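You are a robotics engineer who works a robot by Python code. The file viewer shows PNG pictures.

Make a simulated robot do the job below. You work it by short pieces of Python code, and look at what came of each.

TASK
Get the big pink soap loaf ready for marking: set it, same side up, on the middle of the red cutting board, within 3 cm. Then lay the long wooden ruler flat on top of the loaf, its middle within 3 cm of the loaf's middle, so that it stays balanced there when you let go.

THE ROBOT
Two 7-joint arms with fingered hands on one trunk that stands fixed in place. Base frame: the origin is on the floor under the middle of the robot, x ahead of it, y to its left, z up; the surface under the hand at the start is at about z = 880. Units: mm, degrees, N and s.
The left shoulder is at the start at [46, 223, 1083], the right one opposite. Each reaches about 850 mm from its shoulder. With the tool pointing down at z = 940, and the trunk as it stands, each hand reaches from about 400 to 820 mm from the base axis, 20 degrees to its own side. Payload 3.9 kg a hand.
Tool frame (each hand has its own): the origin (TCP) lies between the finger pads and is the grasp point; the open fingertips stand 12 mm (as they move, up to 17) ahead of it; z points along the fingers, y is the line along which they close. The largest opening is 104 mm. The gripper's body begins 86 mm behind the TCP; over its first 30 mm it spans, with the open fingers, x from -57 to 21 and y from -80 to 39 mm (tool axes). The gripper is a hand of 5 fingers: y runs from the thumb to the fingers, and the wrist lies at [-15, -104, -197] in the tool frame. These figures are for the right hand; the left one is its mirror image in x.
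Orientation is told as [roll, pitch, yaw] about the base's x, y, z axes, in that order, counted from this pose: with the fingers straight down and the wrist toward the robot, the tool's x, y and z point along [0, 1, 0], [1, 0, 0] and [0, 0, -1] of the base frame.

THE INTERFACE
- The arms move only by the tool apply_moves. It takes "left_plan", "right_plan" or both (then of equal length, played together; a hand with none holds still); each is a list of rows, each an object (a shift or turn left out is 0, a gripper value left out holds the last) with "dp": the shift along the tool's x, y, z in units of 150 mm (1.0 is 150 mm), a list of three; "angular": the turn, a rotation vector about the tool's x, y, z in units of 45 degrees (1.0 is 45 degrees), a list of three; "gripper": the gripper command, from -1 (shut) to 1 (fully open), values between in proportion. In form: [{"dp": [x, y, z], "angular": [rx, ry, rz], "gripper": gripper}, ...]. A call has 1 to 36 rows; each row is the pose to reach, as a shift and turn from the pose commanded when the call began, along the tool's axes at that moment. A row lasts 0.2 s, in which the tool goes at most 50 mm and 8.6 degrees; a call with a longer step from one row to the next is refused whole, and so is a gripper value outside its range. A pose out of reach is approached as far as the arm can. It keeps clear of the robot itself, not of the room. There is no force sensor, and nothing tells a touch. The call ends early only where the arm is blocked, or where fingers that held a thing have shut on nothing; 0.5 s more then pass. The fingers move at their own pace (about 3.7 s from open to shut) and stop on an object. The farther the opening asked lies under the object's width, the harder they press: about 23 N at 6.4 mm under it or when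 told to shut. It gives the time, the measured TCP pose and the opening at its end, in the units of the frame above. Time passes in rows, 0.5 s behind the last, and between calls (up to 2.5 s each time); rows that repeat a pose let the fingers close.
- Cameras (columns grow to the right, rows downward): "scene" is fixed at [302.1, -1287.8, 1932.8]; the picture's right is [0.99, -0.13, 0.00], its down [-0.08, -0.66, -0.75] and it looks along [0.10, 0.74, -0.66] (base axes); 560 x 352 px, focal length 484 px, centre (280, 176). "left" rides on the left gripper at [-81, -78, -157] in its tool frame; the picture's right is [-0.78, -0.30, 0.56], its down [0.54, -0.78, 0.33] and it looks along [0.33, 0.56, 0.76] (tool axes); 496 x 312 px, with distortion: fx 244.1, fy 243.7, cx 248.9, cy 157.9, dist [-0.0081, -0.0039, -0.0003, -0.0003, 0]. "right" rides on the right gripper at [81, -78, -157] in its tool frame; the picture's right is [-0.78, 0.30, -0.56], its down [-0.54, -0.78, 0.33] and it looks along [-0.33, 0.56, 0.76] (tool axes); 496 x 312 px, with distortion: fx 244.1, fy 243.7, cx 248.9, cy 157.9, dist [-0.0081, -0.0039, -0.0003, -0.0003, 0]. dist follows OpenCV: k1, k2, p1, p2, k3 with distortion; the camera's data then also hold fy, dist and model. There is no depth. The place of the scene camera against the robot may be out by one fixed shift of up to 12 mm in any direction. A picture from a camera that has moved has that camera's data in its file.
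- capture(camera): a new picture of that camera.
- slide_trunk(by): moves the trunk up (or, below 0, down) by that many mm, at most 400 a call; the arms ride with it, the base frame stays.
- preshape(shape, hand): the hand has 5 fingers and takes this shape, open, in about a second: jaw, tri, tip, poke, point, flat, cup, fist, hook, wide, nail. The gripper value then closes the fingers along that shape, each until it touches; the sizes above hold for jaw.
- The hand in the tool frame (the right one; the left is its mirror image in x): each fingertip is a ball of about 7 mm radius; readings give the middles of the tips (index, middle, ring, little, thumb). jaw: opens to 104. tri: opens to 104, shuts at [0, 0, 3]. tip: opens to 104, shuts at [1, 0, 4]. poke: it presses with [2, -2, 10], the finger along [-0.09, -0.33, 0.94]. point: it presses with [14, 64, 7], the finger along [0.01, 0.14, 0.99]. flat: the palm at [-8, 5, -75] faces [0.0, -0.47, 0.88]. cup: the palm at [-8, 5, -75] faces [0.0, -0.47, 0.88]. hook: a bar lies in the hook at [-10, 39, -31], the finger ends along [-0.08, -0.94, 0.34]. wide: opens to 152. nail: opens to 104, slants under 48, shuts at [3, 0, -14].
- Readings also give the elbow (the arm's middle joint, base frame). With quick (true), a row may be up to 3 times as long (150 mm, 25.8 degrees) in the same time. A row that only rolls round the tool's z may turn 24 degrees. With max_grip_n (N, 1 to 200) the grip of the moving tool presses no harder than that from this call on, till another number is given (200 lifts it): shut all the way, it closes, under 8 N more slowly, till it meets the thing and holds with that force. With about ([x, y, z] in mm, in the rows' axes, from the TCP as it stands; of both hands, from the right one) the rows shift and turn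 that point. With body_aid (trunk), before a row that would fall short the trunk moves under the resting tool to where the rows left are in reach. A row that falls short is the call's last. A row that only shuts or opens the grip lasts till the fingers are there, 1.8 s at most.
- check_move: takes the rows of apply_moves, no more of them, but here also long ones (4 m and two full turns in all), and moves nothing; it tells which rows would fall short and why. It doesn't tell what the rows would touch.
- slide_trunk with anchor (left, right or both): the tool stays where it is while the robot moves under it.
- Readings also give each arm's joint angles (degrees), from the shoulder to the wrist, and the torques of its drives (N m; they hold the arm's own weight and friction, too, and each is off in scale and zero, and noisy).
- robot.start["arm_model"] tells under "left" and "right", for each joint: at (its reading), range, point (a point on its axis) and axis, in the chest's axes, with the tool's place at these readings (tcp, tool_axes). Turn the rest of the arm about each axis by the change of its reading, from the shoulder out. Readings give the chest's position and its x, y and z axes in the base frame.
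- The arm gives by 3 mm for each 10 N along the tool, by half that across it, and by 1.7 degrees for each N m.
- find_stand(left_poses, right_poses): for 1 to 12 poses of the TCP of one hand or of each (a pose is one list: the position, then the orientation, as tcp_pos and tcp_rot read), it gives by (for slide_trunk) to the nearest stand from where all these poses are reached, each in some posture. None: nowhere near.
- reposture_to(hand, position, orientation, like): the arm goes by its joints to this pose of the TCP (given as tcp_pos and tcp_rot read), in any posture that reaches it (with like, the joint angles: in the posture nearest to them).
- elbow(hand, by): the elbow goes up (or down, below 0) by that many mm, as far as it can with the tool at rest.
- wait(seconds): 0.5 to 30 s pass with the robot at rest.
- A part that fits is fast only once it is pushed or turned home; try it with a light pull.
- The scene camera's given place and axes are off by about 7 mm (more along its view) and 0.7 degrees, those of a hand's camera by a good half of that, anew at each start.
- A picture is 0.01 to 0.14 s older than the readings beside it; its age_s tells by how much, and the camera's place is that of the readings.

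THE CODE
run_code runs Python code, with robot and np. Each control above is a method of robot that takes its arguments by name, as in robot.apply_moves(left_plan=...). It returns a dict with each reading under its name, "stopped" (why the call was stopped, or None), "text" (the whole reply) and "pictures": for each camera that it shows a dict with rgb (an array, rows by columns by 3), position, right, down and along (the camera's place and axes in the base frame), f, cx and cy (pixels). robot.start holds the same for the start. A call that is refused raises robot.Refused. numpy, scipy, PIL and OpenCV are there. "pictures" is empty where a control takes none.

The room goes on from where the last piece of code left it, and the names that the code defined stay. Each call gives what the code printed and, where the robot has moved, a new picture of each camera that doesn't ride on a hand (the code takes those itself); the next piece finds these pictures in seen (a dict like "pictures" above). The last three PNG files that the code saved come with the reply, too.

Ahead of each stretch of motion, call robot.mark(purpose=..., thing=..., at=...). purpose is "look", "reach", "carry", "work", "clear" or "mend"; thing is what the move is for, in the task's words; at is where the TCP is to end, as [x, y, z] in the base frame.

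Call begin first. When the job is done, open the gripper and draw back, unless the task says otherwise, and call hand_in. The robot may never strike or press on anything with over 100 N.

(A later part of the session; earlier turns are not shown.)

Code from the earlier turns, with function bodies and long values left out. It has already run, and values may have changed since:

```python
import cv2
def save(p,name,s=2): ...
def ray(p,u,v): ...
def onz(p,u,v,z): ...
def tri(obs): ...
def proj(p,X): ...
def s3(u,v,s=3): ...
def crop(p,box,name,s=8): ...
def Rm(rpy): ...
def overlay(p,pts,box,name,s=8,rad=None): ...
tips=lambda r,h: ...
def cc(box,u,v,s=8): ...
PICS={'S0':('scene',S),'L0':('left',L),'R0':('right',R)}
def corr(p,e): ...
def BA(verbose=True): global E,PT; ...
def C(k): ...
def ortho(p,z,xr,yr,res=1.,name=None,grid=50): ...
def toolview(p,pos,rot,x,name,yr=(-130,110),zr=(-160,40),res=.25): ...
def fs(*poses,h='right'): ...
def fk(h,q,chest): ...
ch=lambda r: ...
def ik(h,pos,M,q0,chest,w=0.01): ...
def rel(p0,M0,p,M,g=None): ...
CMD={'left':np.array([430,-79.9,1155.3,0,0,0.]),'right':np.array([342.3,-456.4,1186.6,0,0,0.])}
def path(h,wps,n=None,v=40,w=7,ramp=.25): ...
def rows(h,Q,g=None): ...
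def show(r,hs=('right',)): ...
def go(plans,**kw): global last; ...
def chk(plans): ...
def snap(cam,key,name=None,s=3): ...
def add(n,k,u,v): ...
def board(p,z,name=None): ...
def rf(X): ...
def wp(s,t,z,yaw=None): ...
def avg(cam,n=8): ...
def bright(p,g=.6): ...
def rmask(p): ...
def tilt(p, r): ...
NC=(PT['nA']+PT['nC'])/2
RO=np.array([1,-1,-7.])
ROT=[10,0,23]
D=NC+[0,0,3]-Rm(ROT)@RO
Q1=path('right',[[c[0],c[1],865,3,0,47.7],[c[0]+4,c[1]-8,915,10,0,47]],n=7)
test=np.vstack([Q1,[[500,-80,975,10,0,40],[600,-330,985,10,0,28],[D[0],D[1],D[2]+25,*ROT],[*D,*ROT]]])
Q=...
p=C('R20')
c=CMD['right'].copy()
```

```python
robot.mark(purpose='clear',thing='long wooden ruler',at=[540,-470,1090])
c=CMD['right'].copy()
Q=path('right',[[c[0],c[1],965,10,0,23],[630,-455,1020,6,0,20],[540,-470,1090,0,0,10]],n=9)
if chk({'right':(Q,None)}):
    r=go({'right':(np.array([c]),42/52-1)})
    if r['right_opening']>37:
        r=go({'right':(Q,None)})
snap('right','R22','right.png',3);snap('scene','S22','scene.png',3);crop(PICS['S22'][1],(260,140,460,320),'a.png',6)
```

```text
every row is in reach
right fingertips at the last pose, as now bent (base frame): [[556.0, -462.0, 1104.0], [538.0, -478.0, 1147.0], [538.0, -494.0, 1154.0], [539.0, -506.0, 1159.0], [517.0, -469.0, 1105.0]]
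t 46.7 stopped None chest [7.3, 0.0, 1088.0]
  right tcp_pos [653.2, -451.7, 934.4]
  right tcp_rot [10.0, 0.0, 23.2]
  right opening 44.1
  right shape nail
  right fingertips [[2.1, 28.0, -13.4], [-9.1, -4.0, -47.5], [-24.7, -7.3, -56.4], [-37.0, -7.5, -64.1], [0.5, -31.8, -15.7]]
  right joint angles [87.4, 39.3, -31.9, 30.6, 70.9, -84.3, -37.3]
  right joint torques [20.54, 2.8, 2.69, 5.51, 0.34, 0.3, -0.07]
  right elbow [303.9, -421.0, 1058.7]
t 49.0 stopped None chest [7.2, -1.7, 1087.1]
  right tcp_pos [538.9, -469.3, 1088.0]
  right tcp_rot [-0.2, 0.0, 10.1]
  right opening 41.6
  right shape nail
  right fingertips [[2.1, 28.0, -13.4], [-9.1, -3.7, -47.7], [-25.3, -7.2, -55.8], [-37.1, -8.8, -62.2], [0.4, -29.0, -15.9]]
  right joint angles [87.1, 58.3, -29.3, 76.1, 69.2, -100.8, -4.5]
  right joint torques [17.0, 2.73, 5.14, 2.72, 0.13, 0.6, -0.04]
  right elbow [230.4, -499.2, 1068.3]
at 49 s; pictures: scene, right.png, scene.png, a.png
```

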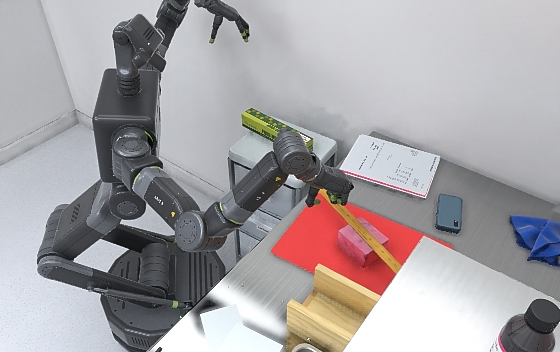

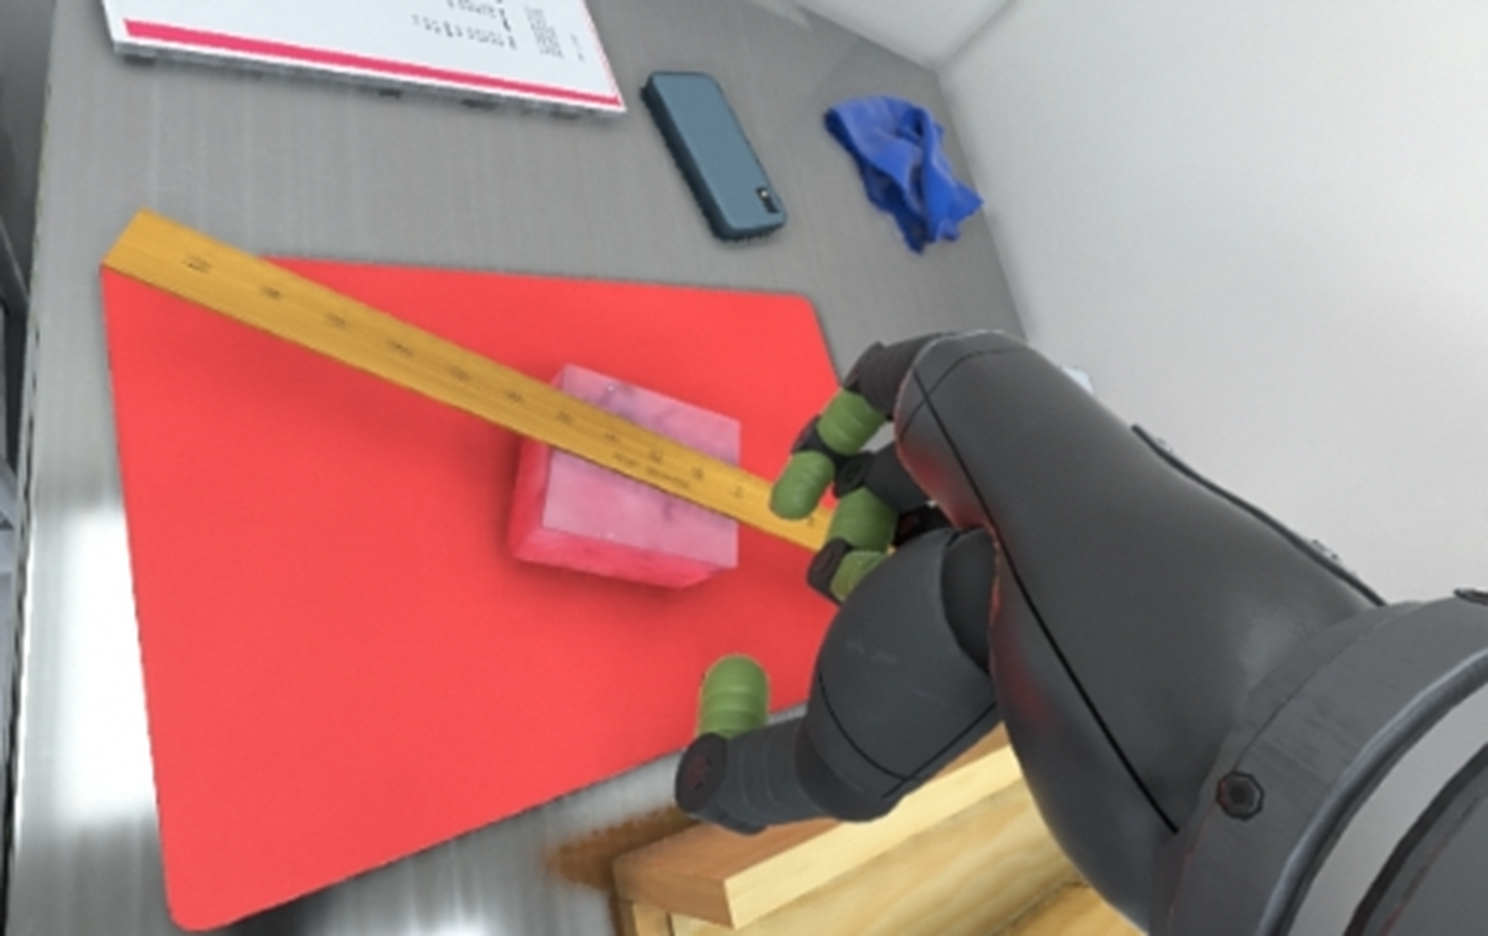

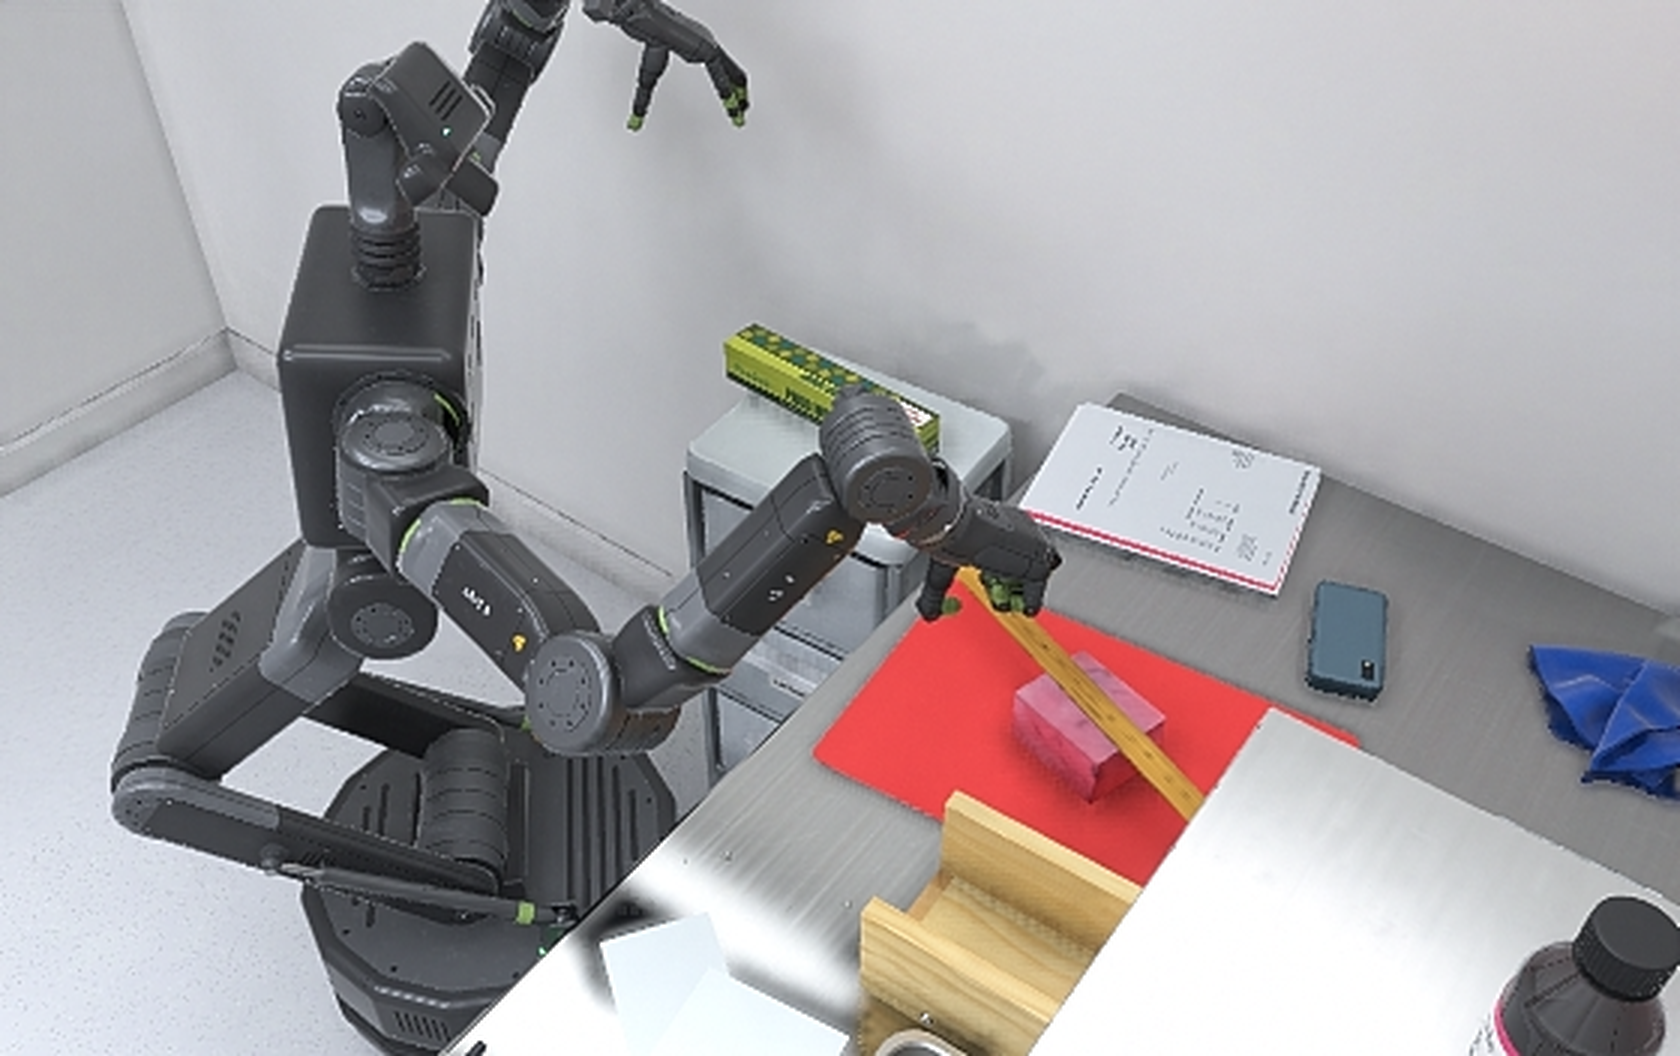

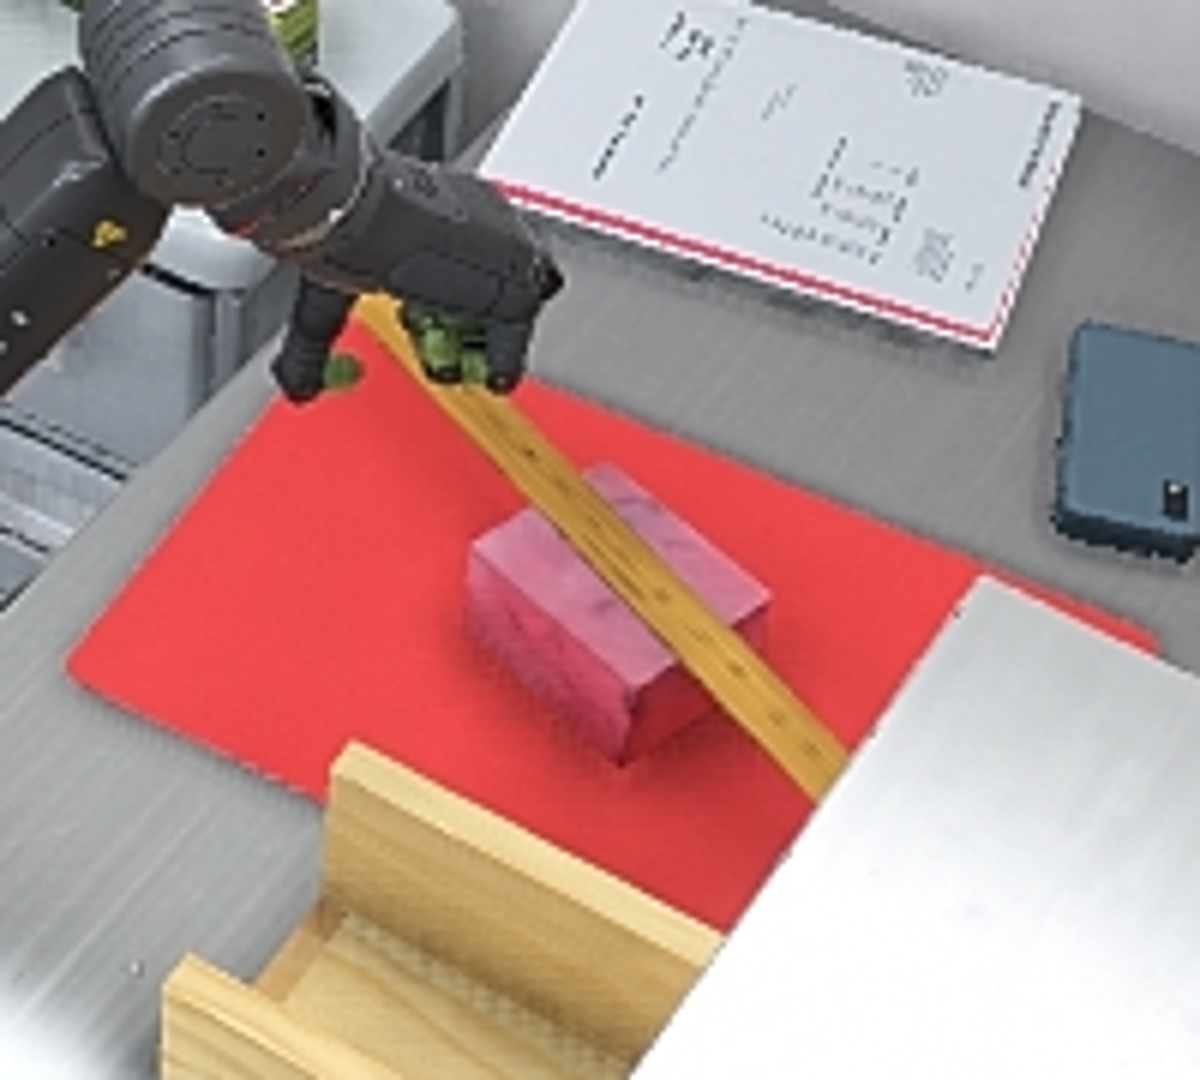

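```python
r=go({'right':(np.array([CMD['right']]),1)})
p=C('R22')
lc=np.mean([onz(p,*s3(*a),939.5) for a in ((568,362),(742,421),(738,568),(541,527))],0)
n9=onz(p,*s3(656,456),942.5);e=np.mean([onz(p,*s3(*a),942.5) for a in ((142,207),(101,263))],0)
b=board(p,881.5);print('board',b,'loaf',lc,'ruler mid',n9,'half length',np.linalg.norm(e-n9))
print('loaf-board',np.linalg.norm(lc[:2]-b[0]),'ruler-loaf',np.linalg.norm(n9[:2]-lc[:2]))
print('end height',tri([(p,*s3(101,263)),(C('S21'),*cc((260,140),318,272,6))]))
snap('right','R23','right.png',2)
```

```text
t 50.4 stopped None chest [7.2, -1.8, 1087.1]
  right tcp_pos [538.2, -469.0, 1089.3]
  right tcp_rot [-0.2, 0.1, 10.2]
  right opening 95.4
  right shape nail
  right fingertips [[0.4, 56.2, 2.1], [-9.1, -3.7, -47.7], [-25.3, -7.2, -55.8], [-37.1, -8.8, -62.2], [-0.8, -59.5, 2.0]]
  right joint angles [87.3, 58.3, -29.3, 75.9, 69.2, -100.9, -4.7]
  right joint torques [16.29, 2.9, 5.49, 2.99, 0.14, 0.69, -0.03]
  right elbow [230.4, -499.2, 1068.3]
board ((621.521240234375, -437.1097717285156), (271.77386474609375, 354.4599609375), 50.542991638183594) loaf [ 650.43438118 -453.85171874  939.5       ] ruler mid [ 654.38906672 -450.52621792  942.5       ] half length 227.14006133453688
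loaf-board 33.41051494184639 ruler-loaf 5.167058489453094
end height (array([ 551.5, -249.3,  948. ]), [0.7, 0.7])
at 51 s; pictures: scene, right.png
```

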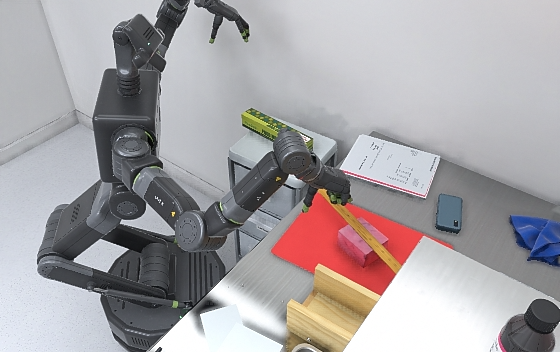

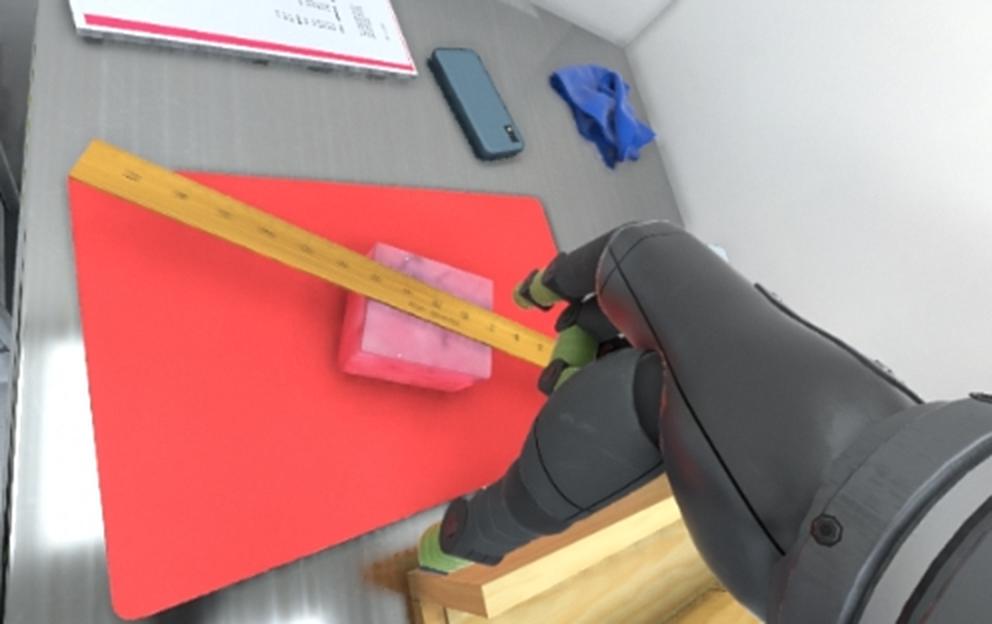

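```python
im,X,Y=ortho(p,881.5,(250,1000),(-800,-100),1.,'a.png')
i=im.astype(int);m=cv2.morphologyEx(((i[...,0]-i[...,1]>90)&(abs(i[...,2]-i[...,1])<18)).astype(np.uint8),cv2.MORPH_OPEN,np.ones((5,5)))>0
b=cv2.minAreaRect(np.stack([X[m],Y[m]],1).astype(np.float32));print(b,np.linalg.norm(lc[:2]-b[0]))
d=(onz(p,*s3(808,295),881.5)+onz(p,*s3(174,940),881.5))/2;print(d,np.linalg.norm(lc[:2]-d[:2]))
```

```text
((653.395263671875, -453.93182373046875), (285.9638977050781, 425.302978515625), 50.59933853149414) 2.961965895725006
[ 654.1506904  -453.12091666  881.5       ] 3.7874827904453325
at 51 s; pictures: a.png
```

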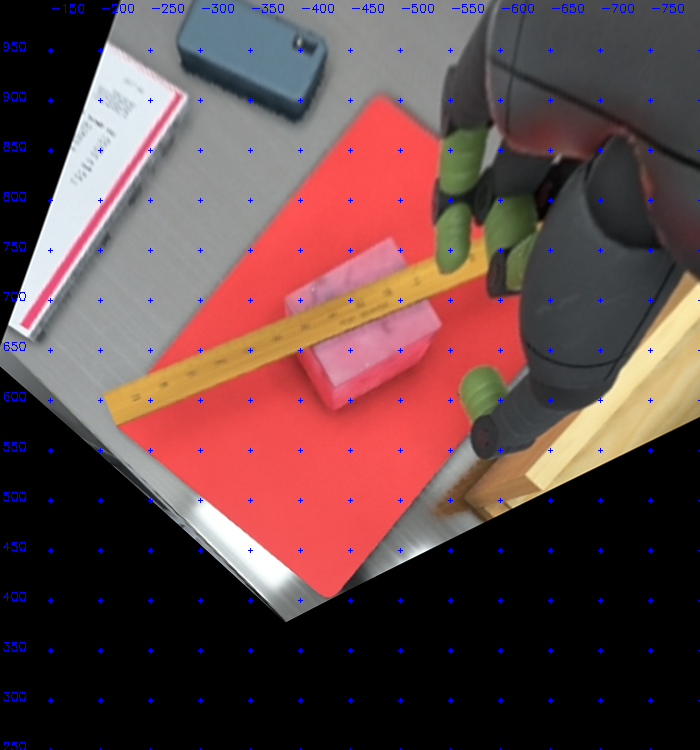

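Request:
hand_in()

```text
Handed in.
```

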